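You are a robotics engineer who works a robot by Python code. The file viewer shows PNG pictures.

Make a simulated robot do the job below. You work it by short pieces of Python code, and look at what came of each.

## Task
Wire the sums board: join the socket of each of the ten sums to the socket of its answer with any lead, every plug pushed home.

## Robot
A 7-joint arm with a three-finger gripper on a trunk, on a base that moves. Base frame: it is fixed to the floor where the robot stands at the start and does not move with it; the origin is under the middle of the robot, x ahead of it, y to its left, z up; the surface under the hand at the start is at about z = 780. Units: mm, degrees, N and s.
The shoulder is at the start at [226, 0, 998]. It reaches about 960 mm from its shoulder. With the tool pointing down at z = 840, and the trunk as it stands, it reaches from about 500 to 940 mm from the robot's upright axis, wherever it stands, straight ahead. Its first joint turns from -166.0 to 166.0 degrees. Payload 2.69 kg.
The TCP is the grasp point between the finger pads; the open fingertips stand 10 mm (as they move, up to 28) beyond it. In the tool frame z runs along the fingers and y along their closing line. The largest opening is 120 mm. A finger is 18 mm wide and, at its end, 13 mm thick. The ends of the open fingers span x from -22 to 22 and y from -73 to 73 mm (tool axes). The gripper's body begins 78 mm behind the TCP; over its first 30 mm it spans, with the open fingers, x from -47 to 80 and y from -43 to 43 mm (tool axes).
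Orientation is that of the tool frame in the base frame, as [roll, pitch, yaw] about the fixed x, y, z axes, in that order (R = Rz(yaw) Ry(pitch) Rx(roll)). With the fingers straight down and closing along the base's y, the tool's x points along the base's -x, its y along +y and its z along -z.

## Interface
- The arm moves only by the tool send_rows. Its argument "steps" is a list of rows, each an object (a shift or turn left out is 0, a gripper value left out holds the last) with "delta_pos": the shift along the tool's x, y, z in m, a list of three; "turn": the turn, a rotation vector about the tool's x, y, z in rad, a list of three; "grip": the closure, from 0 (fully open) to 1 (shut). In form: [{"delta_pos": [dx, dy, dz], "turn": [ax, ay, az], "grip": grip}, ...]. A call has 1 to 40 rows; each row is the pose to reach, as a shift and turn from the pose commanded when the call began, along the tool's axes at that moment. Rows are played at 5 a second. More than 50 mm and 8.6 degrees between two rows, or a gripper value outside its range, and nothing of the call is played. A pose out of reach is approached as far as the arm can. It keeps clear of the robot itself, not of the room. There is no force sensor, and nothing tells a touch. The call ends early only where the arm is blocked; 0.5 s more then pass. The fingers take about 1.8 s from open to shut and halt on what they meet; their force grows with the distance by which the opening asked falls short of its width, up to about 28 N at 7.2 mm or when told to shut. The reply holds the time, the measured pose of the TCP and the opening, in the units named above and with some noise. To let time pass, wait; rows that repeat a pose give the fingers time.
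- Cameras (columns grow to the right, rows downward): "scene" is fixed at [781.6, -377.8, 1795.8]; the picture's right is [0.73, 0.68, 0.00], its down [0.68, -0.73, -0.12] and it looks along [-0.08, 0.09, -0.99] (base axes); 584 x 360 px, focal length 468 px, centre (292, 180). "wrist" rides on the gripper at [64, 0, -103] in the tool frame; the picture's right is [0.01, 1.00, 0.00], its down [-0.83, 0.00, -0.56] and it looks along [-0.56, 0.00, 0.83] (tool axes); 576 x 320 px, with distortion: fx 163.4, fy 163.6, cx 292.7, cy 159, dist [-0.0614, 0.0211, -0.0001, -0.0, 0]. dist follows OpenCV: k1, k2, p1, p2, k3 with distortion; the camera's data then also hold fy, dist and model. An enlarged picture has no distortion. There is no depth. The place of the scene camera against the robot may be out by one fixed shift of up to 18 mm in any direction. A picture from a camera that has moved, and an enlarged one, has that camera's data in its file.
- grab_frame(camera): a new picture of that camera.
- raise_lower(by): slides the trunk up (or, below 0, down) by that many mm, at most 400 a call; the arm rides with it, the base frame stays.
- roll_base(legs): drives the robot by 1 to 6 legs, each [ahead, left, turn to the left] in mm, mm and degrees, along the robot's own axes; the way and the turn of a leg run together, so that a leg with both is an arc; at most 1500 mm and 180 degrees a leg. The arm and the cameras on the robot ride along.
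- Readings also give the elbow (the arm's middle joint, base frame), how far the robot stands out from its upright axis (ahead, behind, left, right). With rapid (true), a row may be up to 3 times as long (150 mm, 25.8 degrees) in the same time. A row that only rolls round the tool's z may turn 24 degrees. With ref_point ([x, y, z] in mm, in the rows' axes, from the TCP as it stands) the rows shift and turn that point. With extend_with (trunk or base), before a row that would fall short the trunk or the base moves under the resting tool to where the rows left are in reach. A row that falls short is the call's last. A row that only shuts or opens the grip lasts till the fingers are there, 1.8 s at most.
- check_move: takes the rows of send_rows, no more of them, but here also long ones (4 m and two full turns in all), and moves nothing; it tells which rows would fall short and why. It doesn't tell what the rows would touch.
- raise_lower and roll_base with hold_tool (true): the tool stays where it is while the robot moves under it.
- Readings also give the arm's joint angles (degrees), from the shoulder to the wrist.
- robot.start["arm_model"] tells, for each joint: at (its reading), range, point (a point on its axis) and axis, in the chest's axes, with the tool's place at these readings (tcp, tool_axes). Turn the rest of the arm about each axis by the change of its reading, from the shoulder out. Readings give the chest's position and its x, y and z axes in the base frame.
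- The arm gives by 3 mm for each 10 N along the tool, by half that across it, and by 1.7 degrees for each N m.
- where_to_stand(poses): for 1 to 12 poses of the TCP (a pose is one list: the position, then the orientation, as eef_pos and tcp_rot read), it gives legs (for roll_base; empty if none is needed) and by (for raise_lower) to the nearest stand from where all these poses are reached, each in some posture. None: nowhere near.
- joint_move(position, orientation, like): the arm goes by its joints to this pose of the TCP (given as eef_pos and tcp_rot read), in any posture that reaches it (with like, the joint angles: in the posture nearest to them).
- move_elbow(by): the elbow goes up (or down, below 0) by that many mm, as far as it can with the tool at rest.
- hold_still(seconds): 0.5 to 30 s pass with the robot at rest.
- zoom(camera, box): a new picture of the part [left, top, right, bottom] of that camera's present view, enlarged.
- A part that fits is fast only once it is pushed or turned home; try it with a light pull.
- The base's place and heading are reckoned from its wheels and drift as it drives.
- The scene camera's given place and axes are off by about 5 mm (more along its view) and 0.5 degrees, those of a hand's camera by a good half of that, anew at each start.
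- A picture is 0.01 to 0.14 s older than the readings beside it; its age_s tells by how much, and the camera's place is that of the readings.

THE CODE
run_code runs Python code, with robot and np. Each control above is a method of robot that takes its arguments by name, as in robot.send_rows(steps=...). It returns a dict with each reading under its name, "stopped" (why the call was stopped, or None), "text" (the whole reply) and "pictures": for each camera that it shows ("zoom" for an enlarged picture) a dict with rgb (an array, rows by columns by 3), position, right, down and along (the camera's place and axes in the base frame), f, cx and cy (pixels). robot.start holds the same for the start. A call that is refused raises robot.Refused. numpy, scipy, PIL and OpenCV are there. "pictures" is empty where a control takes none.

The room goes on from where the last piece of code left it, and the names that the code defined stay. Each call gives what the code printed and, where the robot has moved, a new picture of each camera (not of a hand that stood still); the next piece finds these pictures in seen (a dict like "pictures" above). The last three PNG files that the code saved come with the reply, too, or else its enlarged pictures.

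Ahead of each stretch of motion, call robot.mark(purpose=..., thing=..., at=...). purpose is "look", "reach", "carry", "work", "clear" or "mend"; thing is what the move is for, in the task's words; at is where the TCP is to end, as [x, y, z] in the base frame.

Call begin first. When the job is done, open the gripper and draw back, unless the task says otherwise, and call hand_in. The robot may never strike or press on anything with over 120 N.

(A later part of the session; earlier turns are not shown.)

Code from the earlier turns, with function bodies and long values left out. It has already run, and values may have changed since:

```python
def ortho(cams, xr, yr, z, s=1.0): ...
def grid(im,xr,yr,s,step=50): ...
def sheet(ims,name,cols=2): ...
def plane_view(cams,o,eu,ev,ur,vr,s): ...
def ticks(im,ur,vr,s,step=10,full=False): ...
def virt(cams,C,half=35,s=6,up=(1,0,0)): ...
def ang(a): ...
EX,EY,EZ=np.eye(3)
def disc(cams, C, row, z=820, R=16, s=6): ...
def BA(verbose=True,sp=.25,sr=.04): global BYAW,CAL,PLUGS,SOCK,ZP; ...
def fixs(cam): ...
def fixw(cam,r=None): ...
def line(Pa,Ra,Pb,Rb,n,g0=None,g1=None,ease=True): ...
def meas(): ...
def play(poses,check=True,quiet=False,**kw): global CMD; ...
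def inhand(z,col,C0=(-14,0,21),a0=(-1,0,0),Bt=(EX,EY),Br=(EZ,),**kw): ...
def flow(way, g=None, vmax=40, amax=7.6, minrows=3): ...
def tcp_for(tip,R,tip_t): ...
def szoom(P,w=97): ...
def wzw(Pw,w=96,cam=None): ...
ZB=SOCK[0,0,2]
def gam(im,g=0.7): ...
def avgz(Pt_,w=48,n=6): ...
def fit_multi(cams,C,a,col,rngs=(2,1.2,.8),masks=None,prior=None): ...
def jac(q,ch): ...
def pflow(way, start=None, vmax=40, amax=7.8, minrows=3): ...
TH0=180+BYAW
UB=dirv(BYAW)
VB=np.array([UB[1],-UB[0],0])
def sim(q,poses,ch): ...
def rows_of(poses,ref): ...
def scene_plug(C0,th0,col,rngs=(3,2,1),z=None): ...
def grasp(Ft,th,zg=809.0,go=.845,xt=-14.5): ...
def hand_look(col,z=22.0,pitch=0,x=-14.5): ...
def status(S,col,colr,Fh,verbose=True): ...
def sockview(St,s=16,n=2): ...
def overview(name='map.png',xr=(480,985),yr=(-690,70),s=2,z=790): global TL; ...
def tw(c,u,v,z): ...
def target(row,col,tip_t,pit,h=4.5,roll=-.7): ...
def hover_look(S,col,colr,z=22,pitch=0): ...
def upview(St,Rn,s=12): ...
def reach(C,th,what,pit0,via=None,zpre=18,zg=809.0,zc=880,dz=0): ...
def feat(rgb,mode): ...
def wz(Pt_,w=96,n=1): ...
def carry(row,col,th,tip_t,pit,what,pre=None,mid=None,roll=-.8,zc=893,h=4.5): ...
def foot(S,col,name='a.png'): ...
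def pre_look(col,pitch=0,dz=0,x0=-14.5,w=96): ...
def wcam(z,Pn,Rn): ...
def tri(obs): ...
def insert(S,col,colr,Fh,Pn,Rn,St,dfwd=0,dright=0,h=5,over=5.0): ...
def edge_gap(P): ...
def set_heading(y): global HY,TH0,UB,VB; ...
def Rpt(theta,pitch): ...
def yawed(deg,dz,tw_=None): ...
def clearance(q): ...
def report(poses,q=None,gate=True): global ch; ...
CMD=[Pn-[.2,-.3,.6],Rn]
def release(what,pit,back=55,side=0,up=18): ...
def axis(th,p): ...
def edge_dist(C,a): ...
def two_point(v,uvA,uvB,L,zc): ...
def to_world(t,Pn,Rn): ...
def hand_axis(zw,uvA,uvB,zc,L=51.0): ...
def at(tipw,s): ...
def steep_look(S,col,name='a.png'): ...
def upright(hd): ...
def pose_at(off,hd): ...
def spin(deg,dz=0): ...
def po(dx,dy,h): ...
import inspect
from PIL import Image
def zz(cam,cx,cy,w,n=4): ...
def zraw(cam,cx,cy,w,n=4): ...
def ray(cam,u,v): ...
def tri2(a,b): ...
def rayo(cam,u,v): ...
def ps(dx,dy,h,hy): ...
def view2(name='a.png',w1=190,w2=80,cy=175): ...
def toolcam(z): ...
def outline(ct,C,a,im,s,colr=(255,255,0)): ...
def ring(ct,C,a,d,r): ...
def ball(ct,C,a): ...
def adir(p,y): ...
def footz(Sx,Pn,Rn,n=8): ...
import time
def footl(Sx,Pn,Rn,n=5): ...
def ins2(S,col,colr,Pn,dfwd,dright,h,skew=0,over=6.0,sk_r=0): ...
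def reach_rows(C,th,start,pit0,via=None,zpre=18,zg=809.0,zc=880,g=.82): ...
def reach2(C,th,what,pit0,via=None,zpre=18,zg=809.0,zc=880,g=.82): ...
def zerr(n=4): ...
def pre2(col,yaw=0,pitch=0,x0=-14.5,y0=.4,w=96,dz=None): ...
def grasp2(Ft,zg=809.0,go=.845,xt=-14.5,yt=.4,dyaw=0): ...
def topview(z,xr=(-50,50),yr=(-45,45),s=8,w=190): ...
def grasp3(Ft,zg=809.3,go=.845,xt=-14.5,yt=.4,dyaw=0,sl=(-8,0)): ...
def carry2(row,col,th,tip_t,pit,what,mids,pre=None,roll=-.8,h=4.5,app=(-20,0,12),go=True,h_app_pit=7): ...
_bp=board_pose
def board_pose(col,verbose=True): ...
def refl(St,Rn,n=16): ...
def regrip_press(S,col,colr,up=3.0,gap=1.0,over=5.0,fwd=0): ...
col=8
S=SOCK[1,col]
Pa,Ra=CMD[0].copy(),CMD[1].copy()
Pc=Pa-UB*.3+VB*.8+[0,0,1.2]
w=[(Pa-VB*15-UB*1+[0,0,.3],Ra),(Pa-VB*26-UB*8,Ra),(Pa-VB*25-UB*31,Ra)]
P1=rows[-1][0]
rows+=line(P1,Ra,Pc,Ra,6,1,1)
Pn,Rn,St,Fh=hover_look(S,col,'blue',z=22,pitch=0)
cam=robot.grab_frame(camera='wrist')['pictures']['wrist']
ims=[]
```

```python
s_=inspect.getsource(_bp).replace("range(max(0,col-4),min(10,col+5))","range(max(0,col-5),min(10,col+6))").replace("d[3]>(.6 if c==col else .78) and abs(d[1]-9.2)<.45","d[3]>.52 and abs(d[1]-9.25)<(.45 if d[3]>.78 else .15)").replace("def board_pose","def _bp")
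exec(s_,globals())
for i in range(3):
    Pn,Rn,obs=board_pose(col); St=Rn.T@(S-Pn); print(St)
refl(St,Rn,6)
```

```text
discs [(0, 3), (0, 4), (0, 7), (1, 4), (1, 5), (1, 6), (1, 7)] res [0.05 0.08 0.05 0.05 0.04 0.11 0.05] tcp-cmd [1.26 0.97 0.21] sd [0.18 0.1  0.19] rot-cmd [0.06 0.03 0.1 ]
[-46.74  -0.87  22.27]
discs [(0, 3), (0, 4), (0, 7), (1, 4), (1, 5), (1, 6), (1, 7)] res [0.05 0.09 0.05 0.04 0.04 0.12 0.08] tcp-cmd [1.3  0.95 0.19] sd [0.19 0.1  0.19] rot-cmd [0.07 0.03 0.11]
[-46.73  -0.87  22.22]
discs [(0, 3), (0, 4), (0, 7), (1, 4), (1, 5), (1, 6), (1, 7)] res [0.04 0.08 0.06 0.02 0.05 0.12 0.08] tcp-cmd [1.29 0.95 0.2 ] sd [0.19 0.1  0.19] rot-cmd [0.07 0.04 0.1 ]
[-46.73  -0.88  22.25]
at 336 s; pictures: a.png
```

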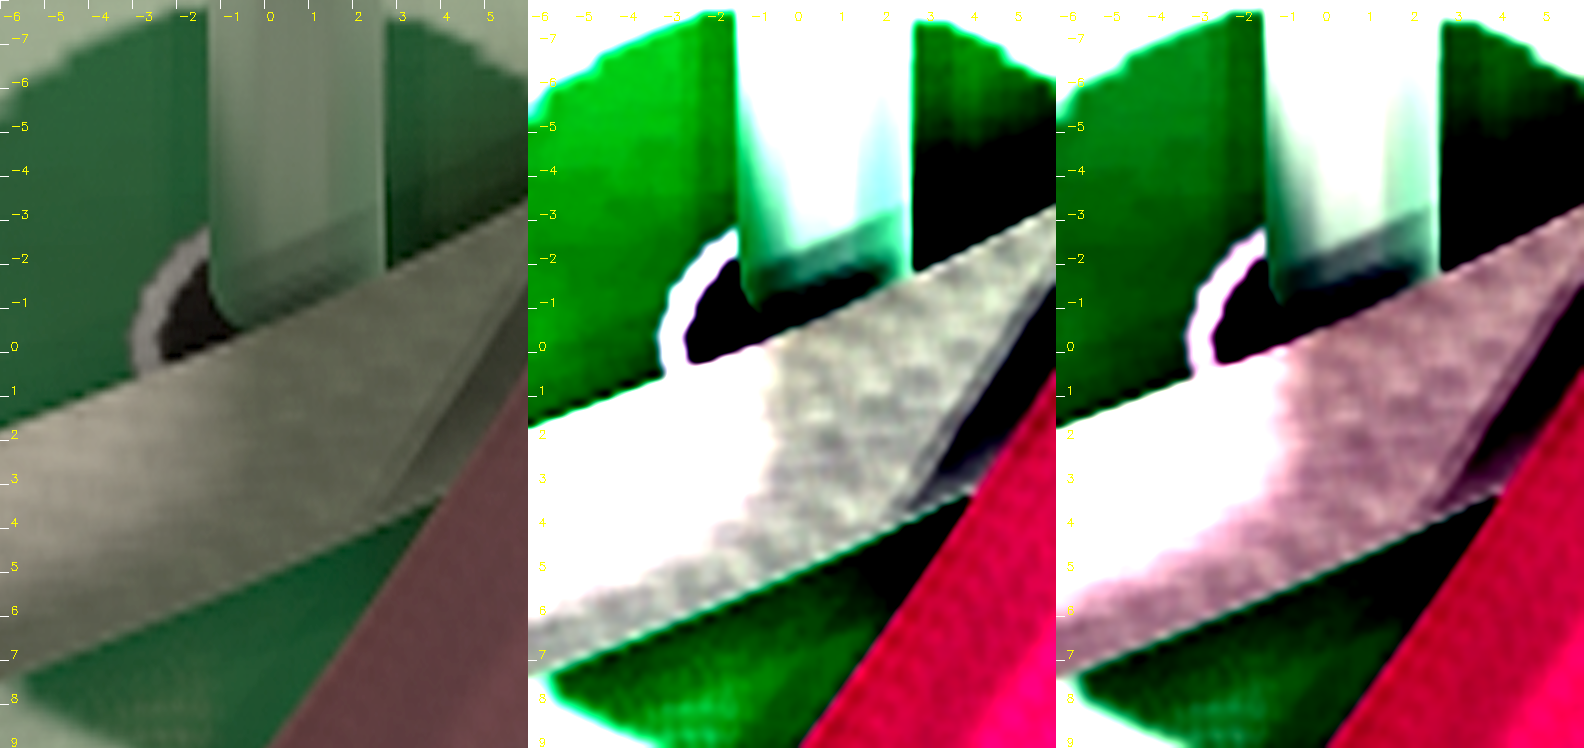

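```python
Pa,Ra=CMD[0].copy(),CMD[1].copy(); bias=Pn[2]-Pa[2]; B=Pa-VB*.6; B2=B-UB*1.6
robot.mark(purpose='work',thing='push the blue plug home',at=(B2-[0,0,17.6]).tolist())
play([(B,Ra,1),(B-[0,0,1],Ra,1),(B-[0,0,3],Ra,1),(B-[0,0,5.5],Ra,1),((B+B2)/2-[0,0,7],Ra,1),(B2-[0,0,8.5],Ra,1)]); time.sleep(.3)
Pn,Rn,obs=board_pose(col); St=Rn.T@(S-Pn); print(St,'lag',Pn[2]-CMD[0][2]-bias)
def side(St,Rn,n=5):
    c=avgz(St,60,n); return ticks(gam(plane_view([c],St,Rn.T@VB,-(Rn.T@EZ),(-14,14),(-14,18),24),.55),(-14,14),(-14,18),24,2)
sheet([side(St,Rn)],'a.png',1)
```

```text
t 337.1 cmd [ 821.57 -504.75  859.73] err [ 2.34 -0.56  1.72] rot err [-0.14 -0.39  0.06] w 12.0 q [-6.9, 101.6, 117.6, 112.5, -7.6, -96.5, 58.7] elbow [622.3, -178.4, 1049.1]
discs [(0, 7), (1, 5), (1, 6)] res [0.02 0.02 0.06] tcp-cmd [2.77 1.18 2.2 ] sd [0.21 0.2  0.21] rot-cmd [-0.11 -0.41  0.06]
[-40.43  -0.    21.71] lag 2.0016401328315396
at 337 s; pictures: scene, wrist, a.png
```

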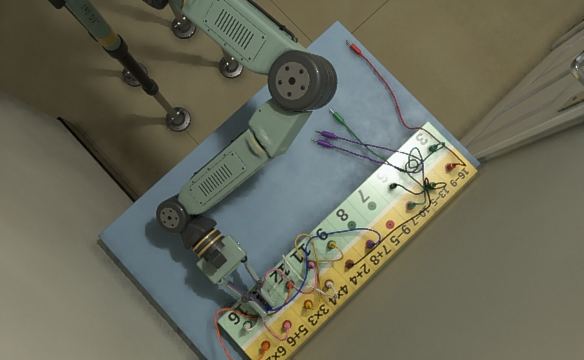

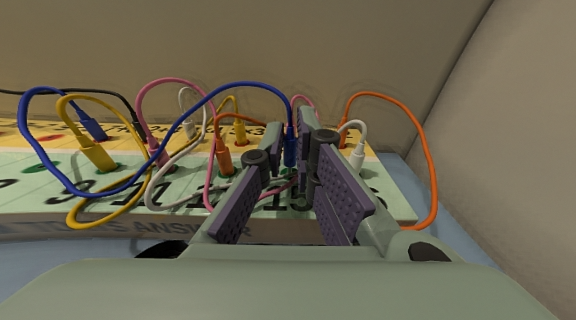

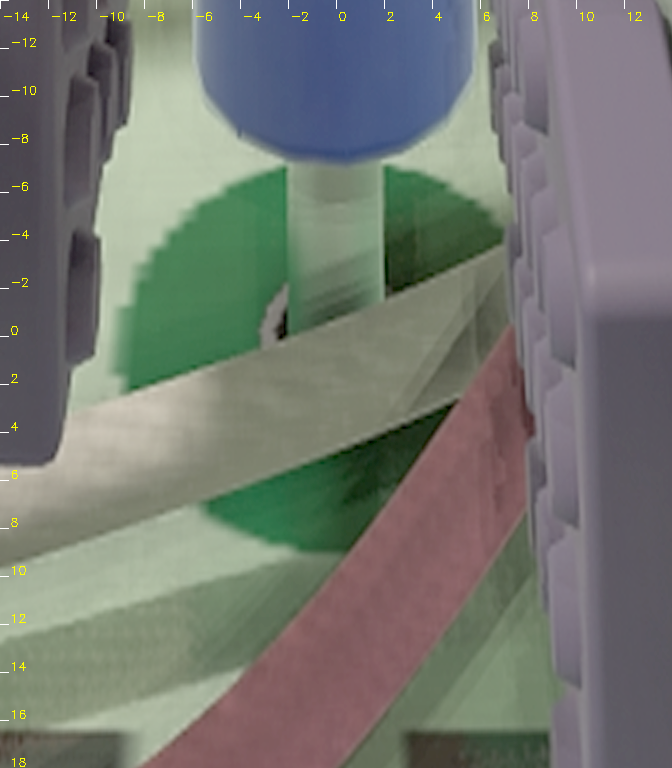

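```python
P1=CMD[0]+UB*1.2-[0,0,8.3]
play(line(CMD[0],Ra,P1,Ra,4,1,1)); time.sleep(.5)
Pn,Rn,obs=board_pose(col); St=Rn.T@(S-Pn); print(St,'lag',Pn[2]-CMD[0][2]-bias)
sheet([side(St,Rn)],'a.png',1)
```

```text
t 338.1 cmd [ 822.77 -504.83  851.43] err [ 0.48 -1.76  3.94] rot err [-0.15 -0.52  0.22] w 12.0 q [-6.6, 100.9, 118.3, 112.1, -6.9, -96.7, 58.4] elbow [624.6, -181.8, 1048.3]
no discs
[-33.78  -2.13  22.67] lag 3.702724280617076
at 338 s; pictures: scene, wrist, a.png
```

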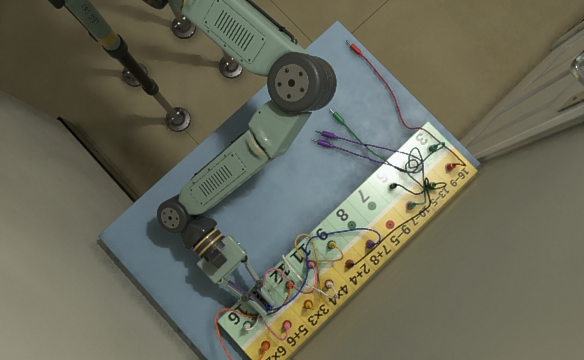

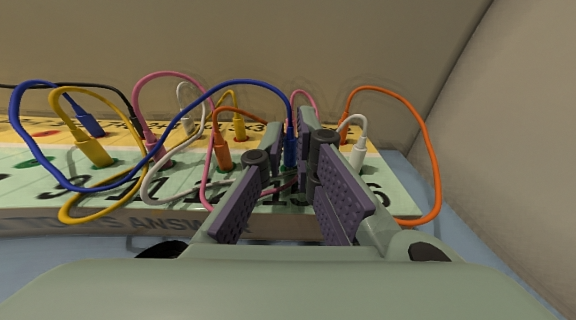

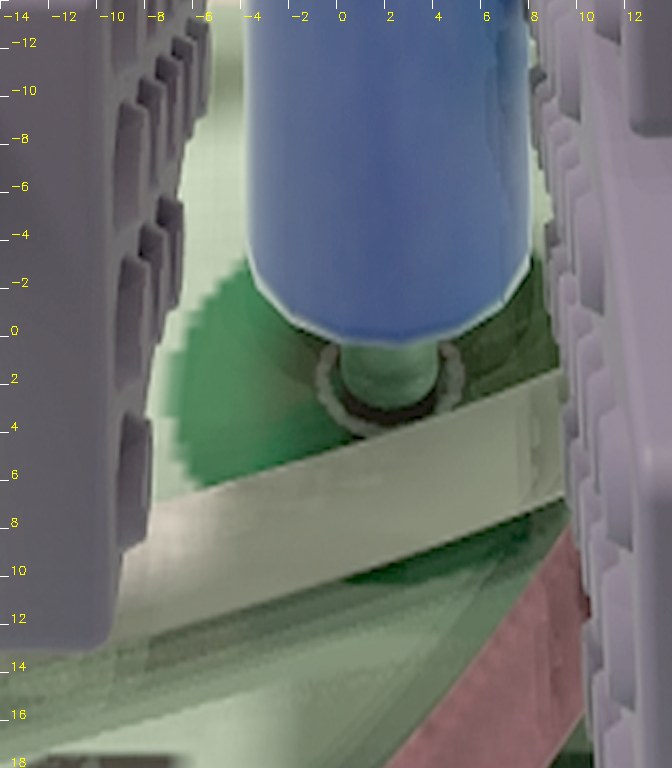

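```python
P1=CMD[0]-[0,0,5.8+1.8]
play(line(CMD[0],Ra,P1,Ra,4,1,1)); time.sleep(.3)
Pn,Rn,obs=board_pose(col); St=Rn.T@(S-Pn); print(St,'lag',Pn[2]-CMD[0][2]-bias)
sheet([side(St,Rn),np.pad(footl(S,Pn,Rn),((0,312),(0,192),(0,0)))],'a.png',2)
```

```text
t 339.1 cmd [ 822.77 -504.83  843.83] err [ 1.09 -1.36  6.59] rot err [-0.23 -0.98  0.04] w 12.0 q [-6.3, 100.1, 118.9, 111.6, -6.0, -97.1, 58.0] elbow [624.4, -184.0, 1042.5]
discs [(0, 7), (1, 5), (1, 7)] res [0.06 0.03 0.07] tcp-cmd [0.76 1.16 6.98] sd [0.21 0.17 0.21] rot-cmd [-0.18 -0.98  0.09]
[-29.5    0.02  21.72] lag 6.777546983423008
at 339 s; pictures: scene, wrist, a.png
```

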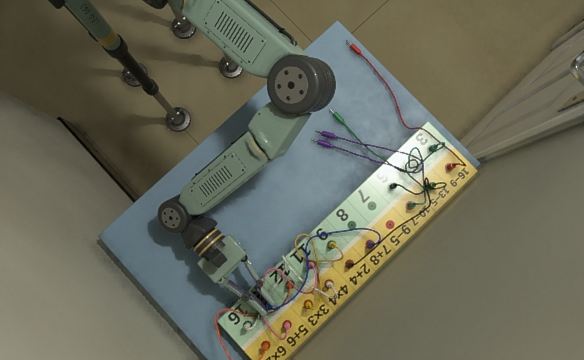

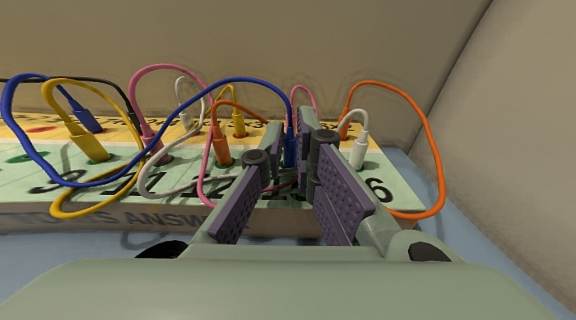

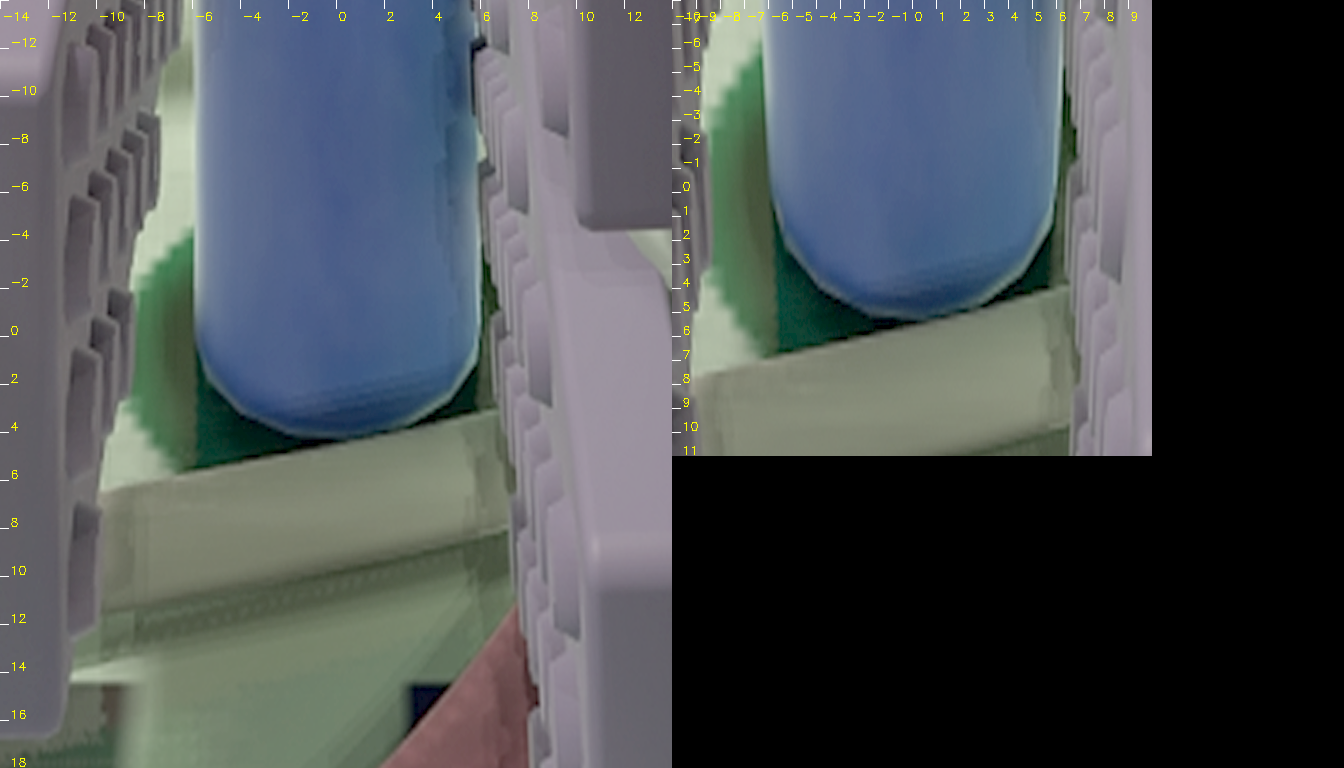

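```python
Pp=CMD[0]-UB*.8; Pp[2]=Pn[2]-bias+1.4
play(line(CMD[0],Ra,Pp,Ra,2,1,1),quiet=True); time.sleep(.2)
Pn,Rn,obs=board_pose(col); St=Rn.T@(S-Pn); print(St,'lag',Pn[2]-CMD[0][2]-bias)
Image.fromarray(footl(S,Pn,Rn,8)).resize((960,912)).save('a.png')
overview(xr=(560,985),yr=(-400,70),s=3)
```

```text
discs [(0, 3), (1, 4), (1, 5), (1, 6)] res [0.08 0.04 0.1  0.02] tcp-cmd [ 2.15  0.79 -0.77] sd [0.33 0.22 0.29] rot-cmd [0.01 0.01 0.16]
[-29.56  -0.17  21.65] lag -0.9737401293933772
at 340 s; pictures: scene, wrist, a.png, map.png
```

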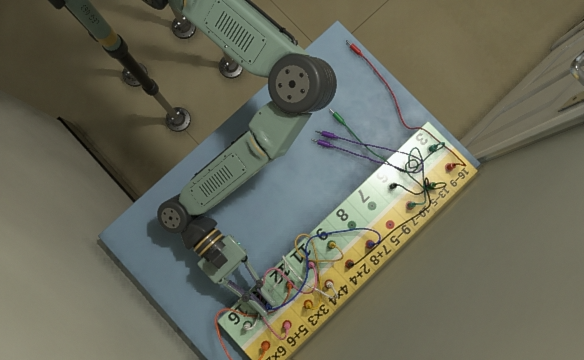

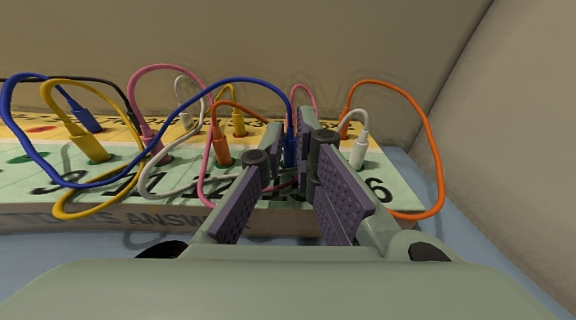

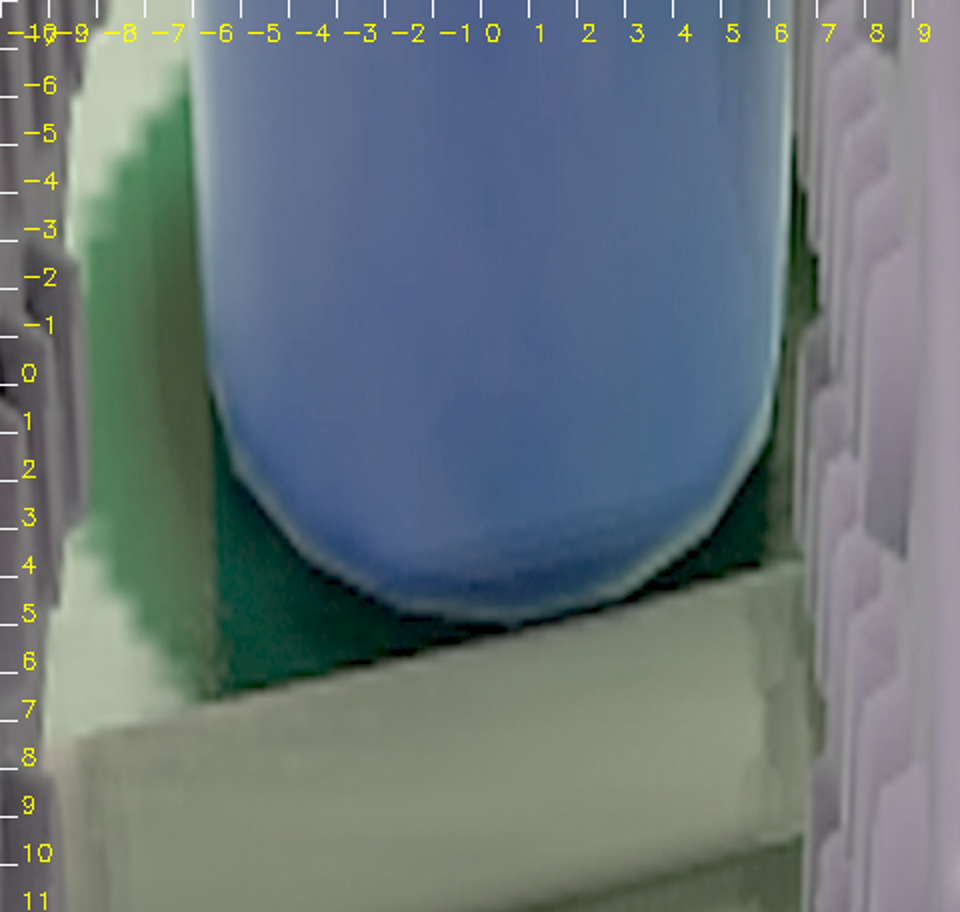

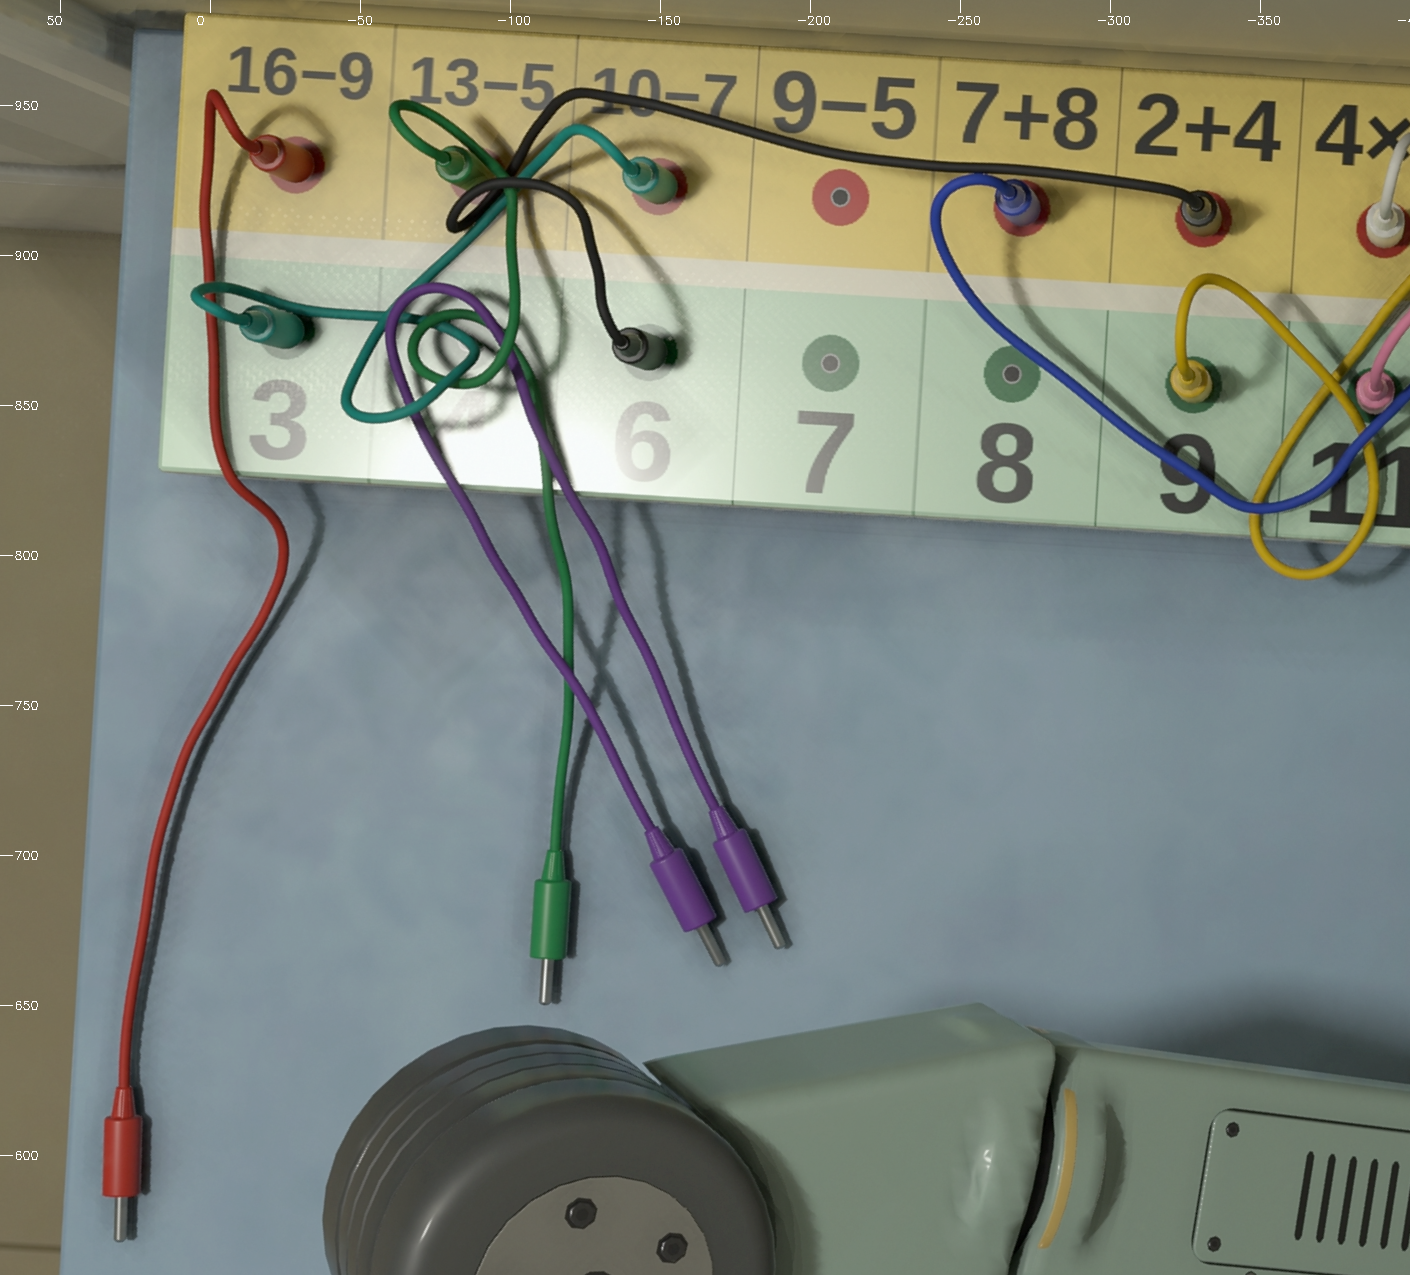

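```python
regrip_press(S,col,'blue',up=2.3,gap=.6,over=5.5,fwd=0)
```

```text
regrip [-31.84   0.04  22.55] 0.4212952099483118
press lag 5.47 [-31.46  -0.05  22.38]
pull lag -1.16 [-31.42  -0.07  22.39]
at 343 s; pictures: scene, wrist, a.png
```

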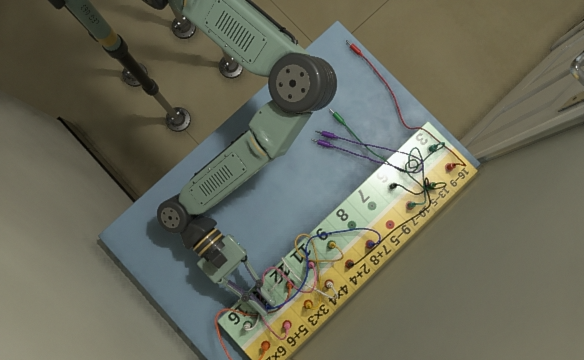

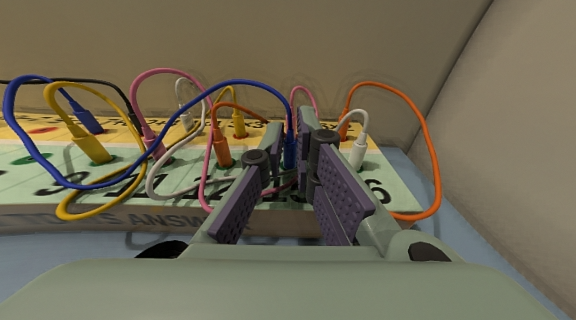

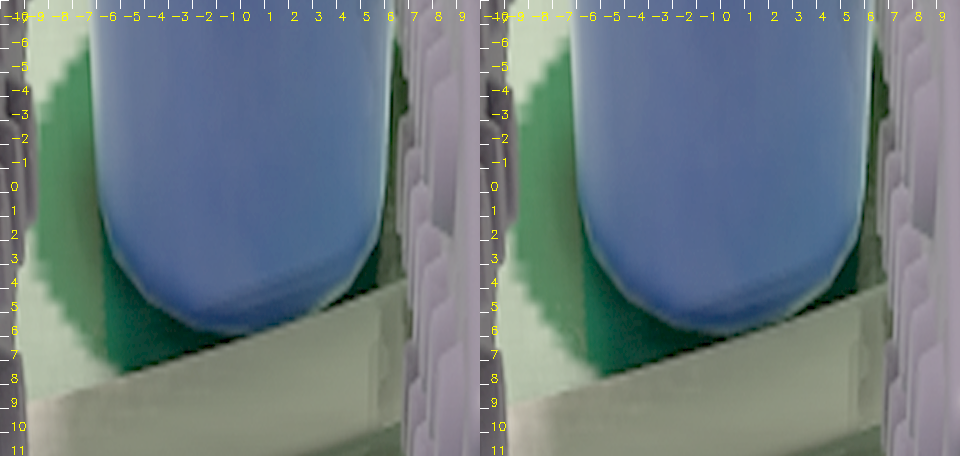

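```python
def savg(P,w,n=6):
    cs=[szoom(np.array(P,float),w) for i in range(n)]; c=dict(cs[0]); c['rgb']=np.mean([x['rgb'] for x in cs],0).astype(np.uint8); return fixs(c)
c=savg((868,-92,835),56)
im=ortho([c],(815,925),(-150,-35),830,10); Image.fromarray(grid(gam(im,1.1),(815,925),(-150,-35),10,10)).save('a.png')
c=savg((750,-135,795),97)
im=ortho([c],(650,830),(-210,-70),790,6); Image.fromarray(grid(gam(im,.8),(650,830),(-210,-70),6,10)).save('b.png')
print(SOCK[1,1])
```

```text
[868.52 -94.87 820.57]
at 343 s; pictures: a.png, b.png
```

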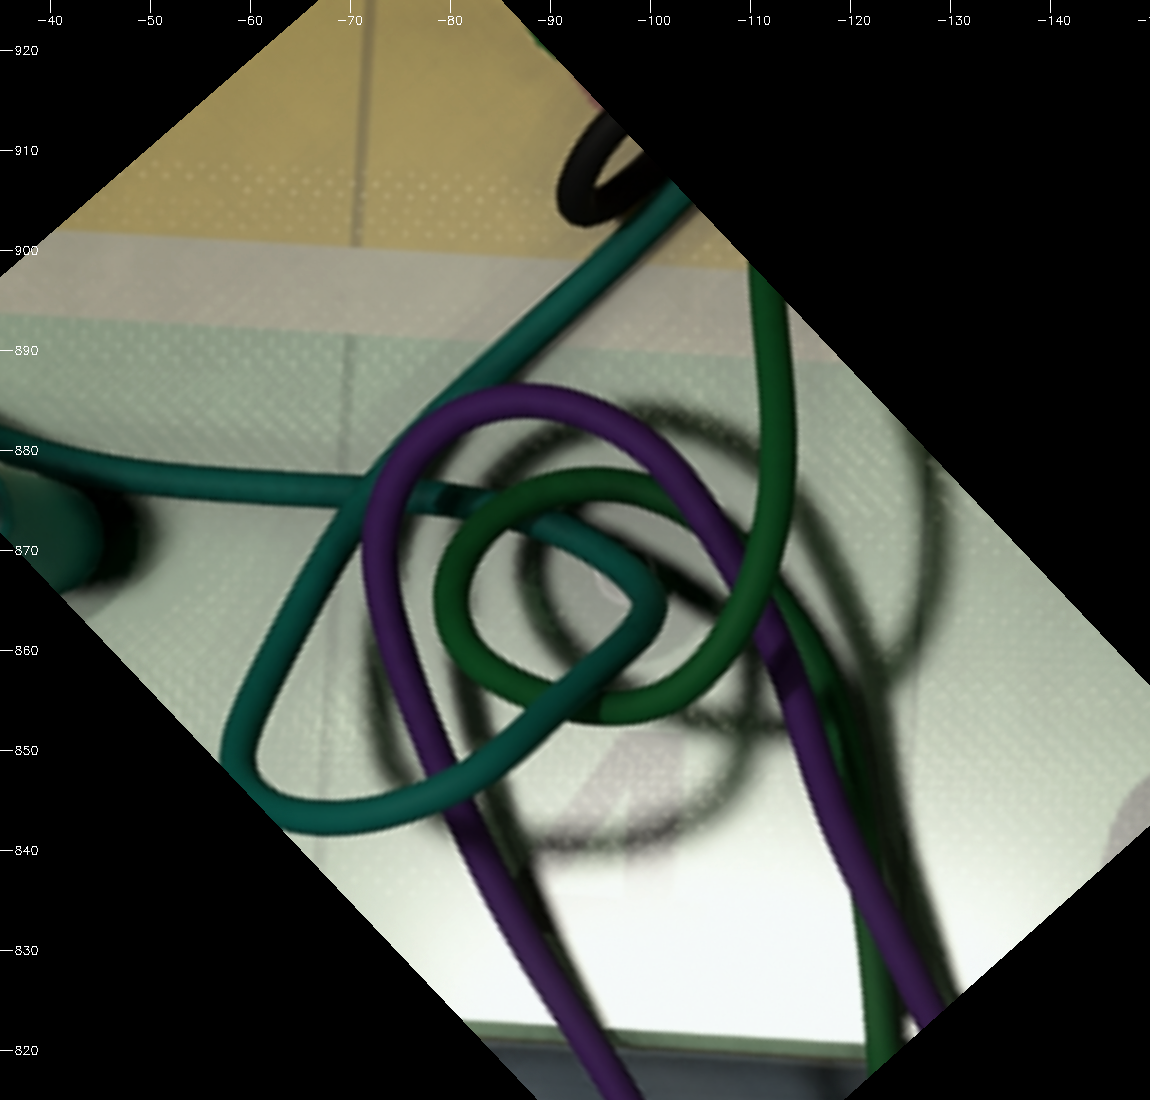

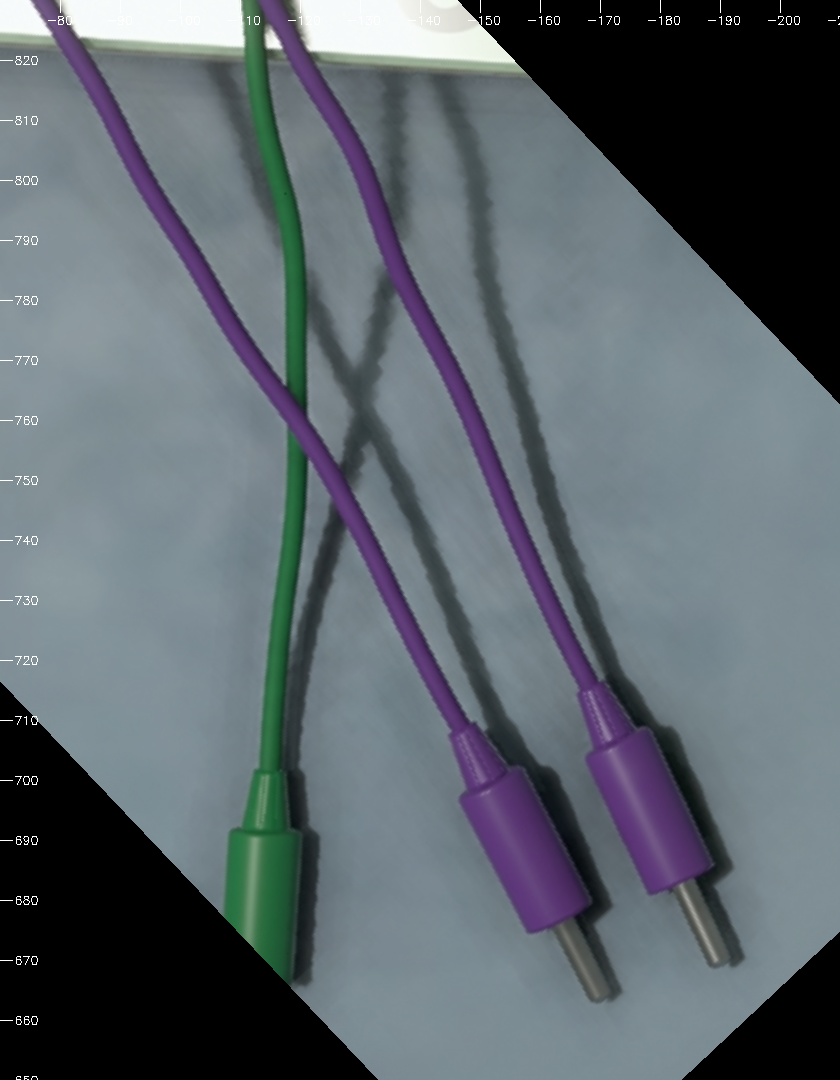

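```python
F,im0=scene_plug((695,-178.3),207,'purple'); C=F['C']; th=ang(F['a'])%360
F2,im1=scene_plug((688.3,-157.3),207,'purple')
assert np.linalg.norm(C[:2]-[695,-178.3])<3 and abs(th-207)<6
st=(CMD[0]-UB*45+[0,0,30],Rpt(TH0,9)); report([(st[0],st[1],.82)]+reach_rows(C,th,st,9,zc=890))
release('blue plug in 15',3,back=45,up=30)
reach2(C,th,'right purple plug',9,zc=890)
Ft,im=pre2('purple'); sheet([np.vstack([np.pad(im0,((0,0),(0,176),(0,0))),im]),topview(Ft['C'][2]+1)],'a.png',2)
```

```text
scene fit [ 694.56 -177.76  787.71] 204.3 rms 0.27
scene fit [ 687.94 -157.14  787.71] 206.5 rms 0.29
rows 16 end q [-60.  92.  81. 114. -96. -97. 100.] elbow [ 476.  101. 1012.] elbow z 1012.0 1089.0 margins [104.  18.  37.  19.  67.  15.  69.] min|q6| 88.0 clear 139
rows 5 end q [  -9.  104.  110.  121.  -17. -100.   63.] elbow [ 617. -166. 1069.] elbow z 1044.0 1069.0 margins [155.  20.  29.  26. 147.  14. 109.] min|q6| 97.0 clear 84
t 345.5 cmd [ 777.05 -502.11  883.88] err [ 0.86 -0.06 -0.  ] rot err [ 0.02 -0.24  0.05] w 21.6 q [-9.0, 104.6, 110.8, 121.1, -17.1, -100.1, 62.5] elbow [617.2, -170.0, 1070.0]
rows 15 end q [-60.  92.  81. 115. -96. -97. 100.] elbow [ 477.  102. 1012.] elbow z 1012.0 1089.0 margins [104.  18.  40.  19.  67.  17.  69.] min|q6| 88.0 clear 160
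t 348.9 cmd [ 707.78 -171.8   827.  ] err [-0.18 -0.53 -0.61] rot err [-0.15 -0.18  0.33] w 21.6 q [-59.8, 92.3, 80.7, 114.7, -96.1, -97.2, 100.0] elbow [477.9, 101.2, 1012.6]
err [ 0.12 -0.85 -0.11] in tool [-14.28   0.02  39.68] yaw 0.5 rms 0.31 r,L 5.96 24.86
at 349 s; pictures: scene, wrist, a.png
```

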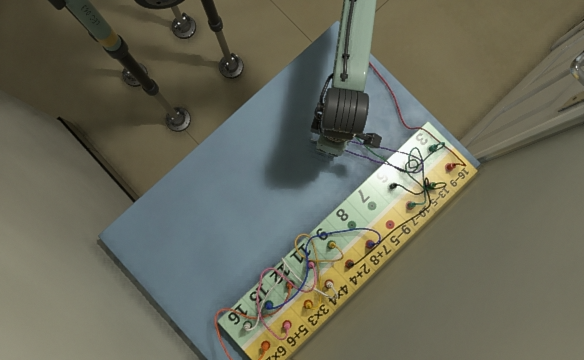

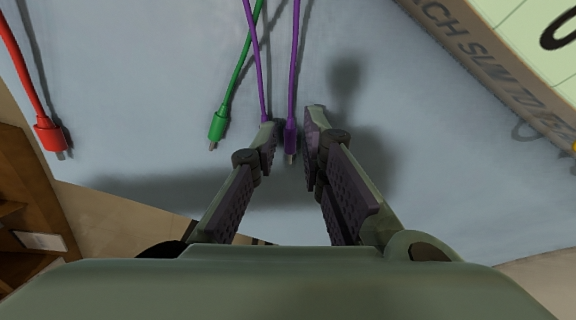

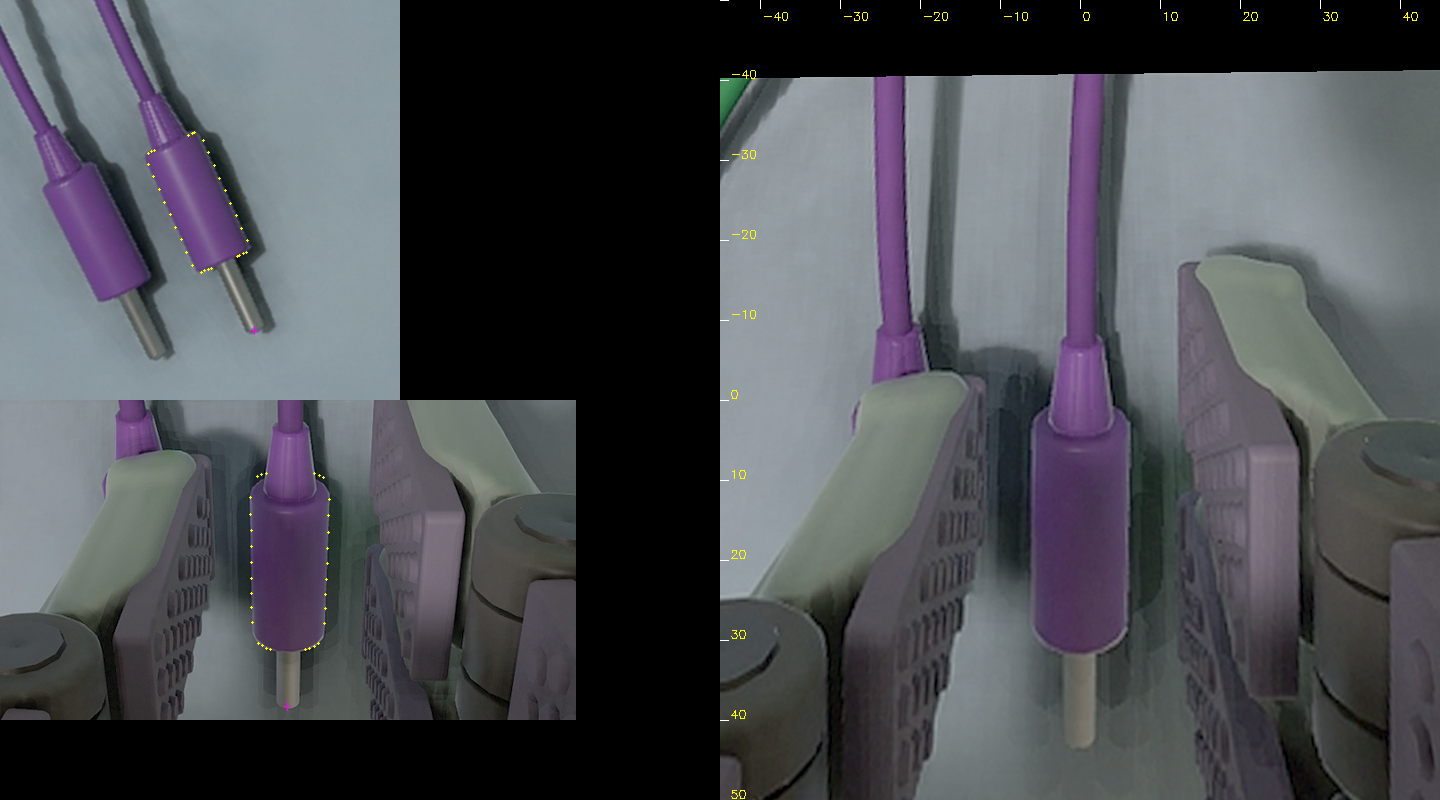

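```python
Ft,im=pre2('purple',pitch=5)
Pa,Ra=CMD[0].copy(),CMD[1].copy(); Cw=Pa+Ra@Ft['C']; Pd=Cw-Ra@np.array([-14.3,.4,0]); Pd[2]=809.6
def o(dx,dy,dz): return Pd+Ra@np.array([dx,dy,0])+[0,0,dz]
rows=[(o(9,2,17),Ra,.87),(o(18,3.5,14),Ra,.87),(o(20,3.6,7),Ra,.87),(o(20,3.6,1.5),Ra,.87),(o(20,3.4,.3),Ra,.87),
      (o(19,2,0),Ra,.81),(o(17,.6,0),Ra,.765),(o(14,.2,0),Ra,.765),(o(9,0,0),Ra,.79),(o(3,0,0),Ra,.815),(o(0,0,0),Ra,.82),(o(0,0,0),Ra,.82)]
play(rows); time.sleep(.3)
Ft,im=pre2('purple',pitch=5); sheet([im,topview(Ft['C'][2]+1)],'a.png',2)
```

```text
err [ 0.12 -0.85 -0.11] in tool [-13.9    0.03  39.68] yaw 0.5 rms 0.27 r,L 5.96 24.53
t 351.4 cmd [ 707.99 -171.3   809.6 ] err [ 0.45 -1.13 -0.15] rot err [-0.09 -0.13  0.25] w 22.0 q [-59.9, 92.0, 82.2, 114.9, -95.1, -96.0, 100.0] elbow [477.4, 100.8, 1005.4]
err [ 0.65 -0.86 -0.07] in tool [-13.6   -0.21  22.32] yaw 0.3 rms 0.21 r,L 5.88 24.28
at 352 s; pictures: scene, wrist, a.png
```

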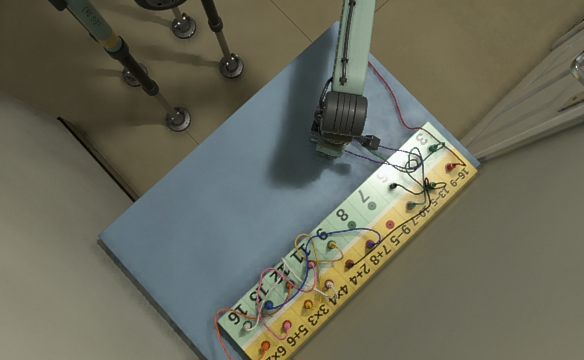

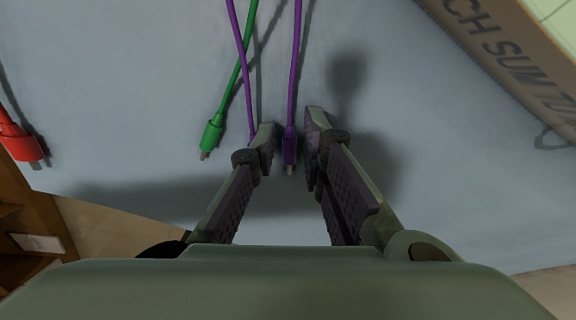

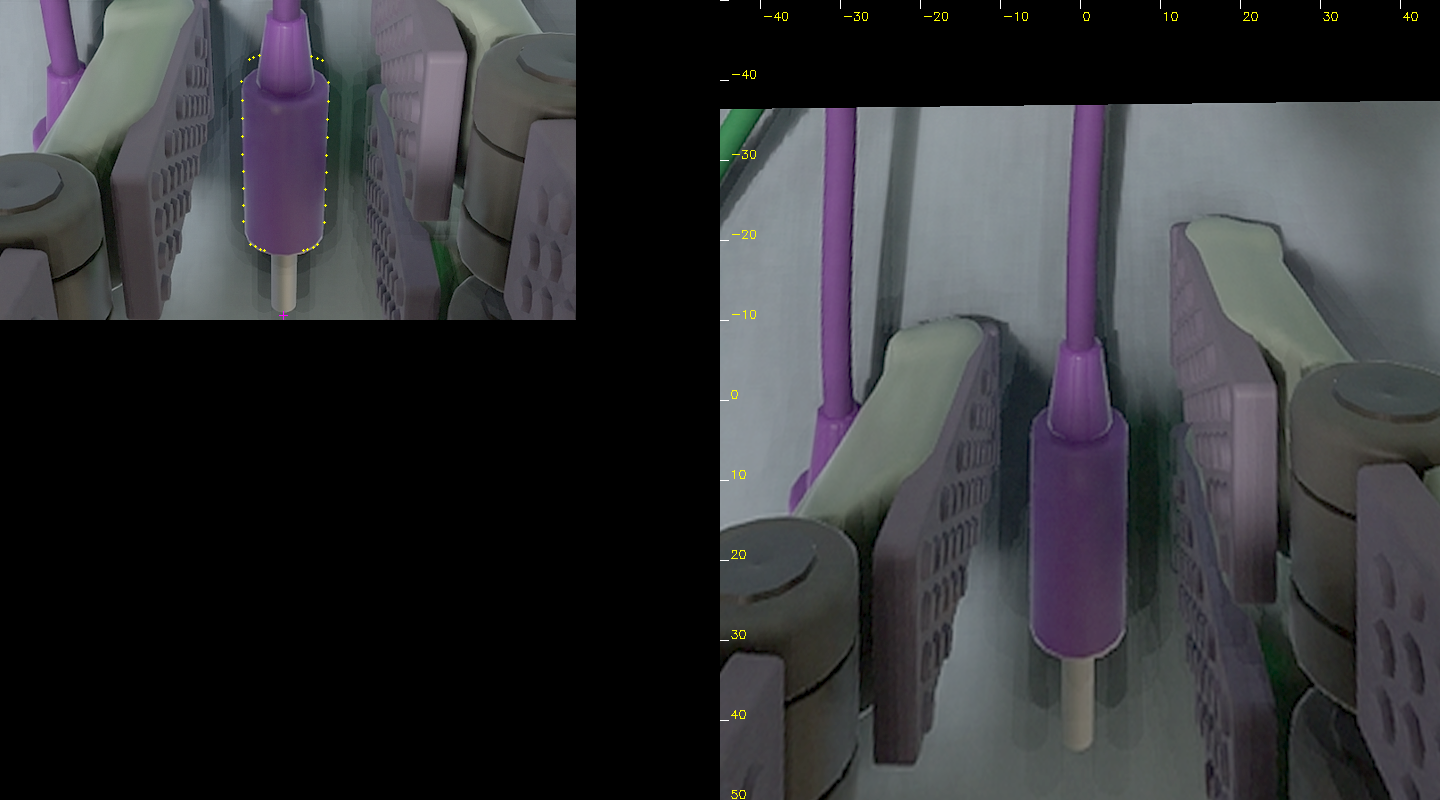

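```python
play([(CMD[0]-CMD[1][:,1]*.4,CMD[1],1.0)])
Fh,im2=hand_look('purple',z=22,pitch=4); sheet([im2],'a.png')
```

```text
t 352.4 cmd [ 707.82 -170.93  809.6 ] err [ 0.58 -1.55 -0.18] rot err [-0.1  -0.11  0.24] w 11.9 q [-59.8, 92.0, 82.2, 114.9, -95.1, -96.0, 100.1] elbow [477.4, 100.8, 1005.4]
in hand [-13.43   0.43  22.  ] [-1.   -0.02 -0.07] rms 0.31 r,L 5.58 24.87
at 353 s; pictures: scene, wrist, a.png
```

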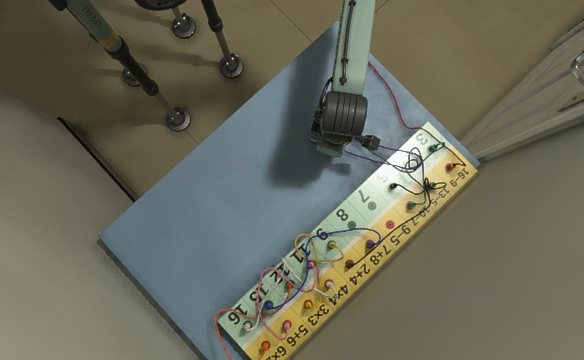

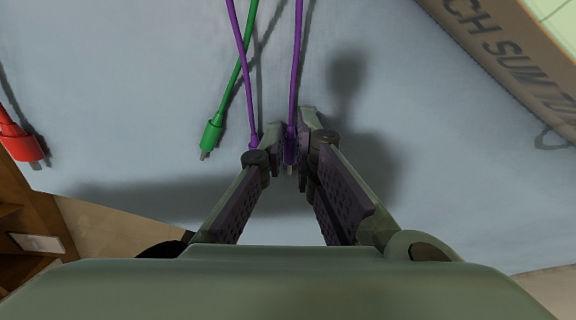

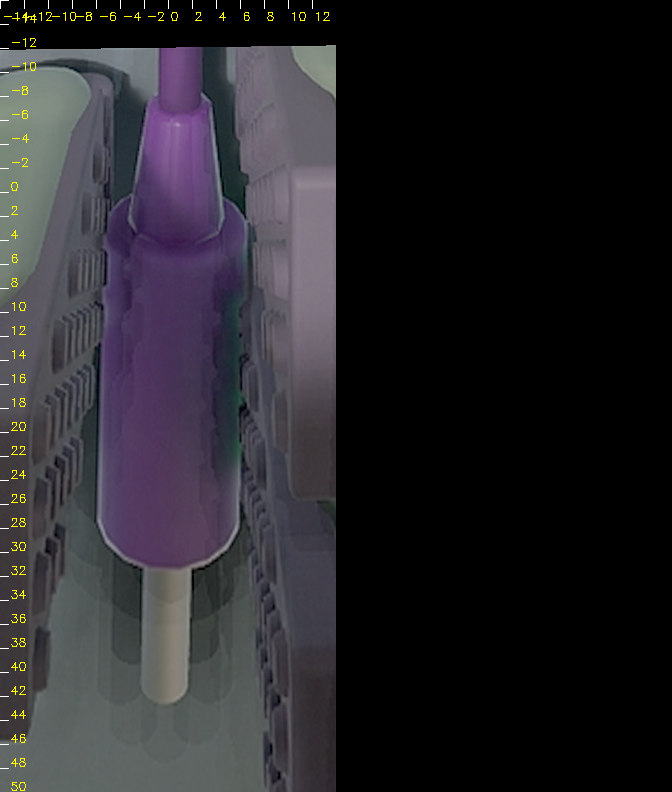

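```python
tip_t=np.array([-42.0,-.4,23.6]); pit=4.5; col=3; S=SOCK[0,col]
mids=[(765,-212,888,.5,60),(842,-222,902,.15,26)]
carry2(0,col,th,tip_t,pit,'purple plug to the socket of 9-5',mids,app=(-14,2,18),roll=-1.2,h=4.5,h_app_pit=4)
Pn,Rn,St,Fh=hover_look(S,col,'purple',z=22,pitch=-4)
Image.open('a.png').save('b.png'); refl(St,Rn,10)
```

```text
rows 14 end q [-62.  75.  98. 123.  11. -58.  94.] elbow [457. 100. 886.] elbow z 886.0 1030.0 margins [101.  28.  49.  17.  67.  18.  67.] min|q6| 58.0 clear 105
t 355.9 cmd [ 894.97 -213.62  868.79] err [ 0.63  0.23 -1.44] rot err [-0.05 -0.1   0.16] w 11.9 q [-62.1, 74.5, 98.0, 122.4, 11.0, -57.9, 93.6] elbow [457.3, 99.4, 886.0]
discs [(0, 0), (0, 2), (0, 3), (0, 5), (0, 6), (0, 7), (1, 3), (1, 6)] res [0.02 0.03 0.06 0.04 0.01 0.06 0.07 0.06] tcp-cmd [ 0.44 -0.19 -0.11] sd [0.11 0.09 0.11] rot-cmd [-0.05 -0.08  0.08]
socket in tool [-46.44  -0.67  23.43]
in hand [-14.14   0.2   22.  ] [-1.   -0.    0.07] rms 0.37 r,L 5.63 25.45
at 356 s; pictures: scene, wrist, b.png, a.png
```

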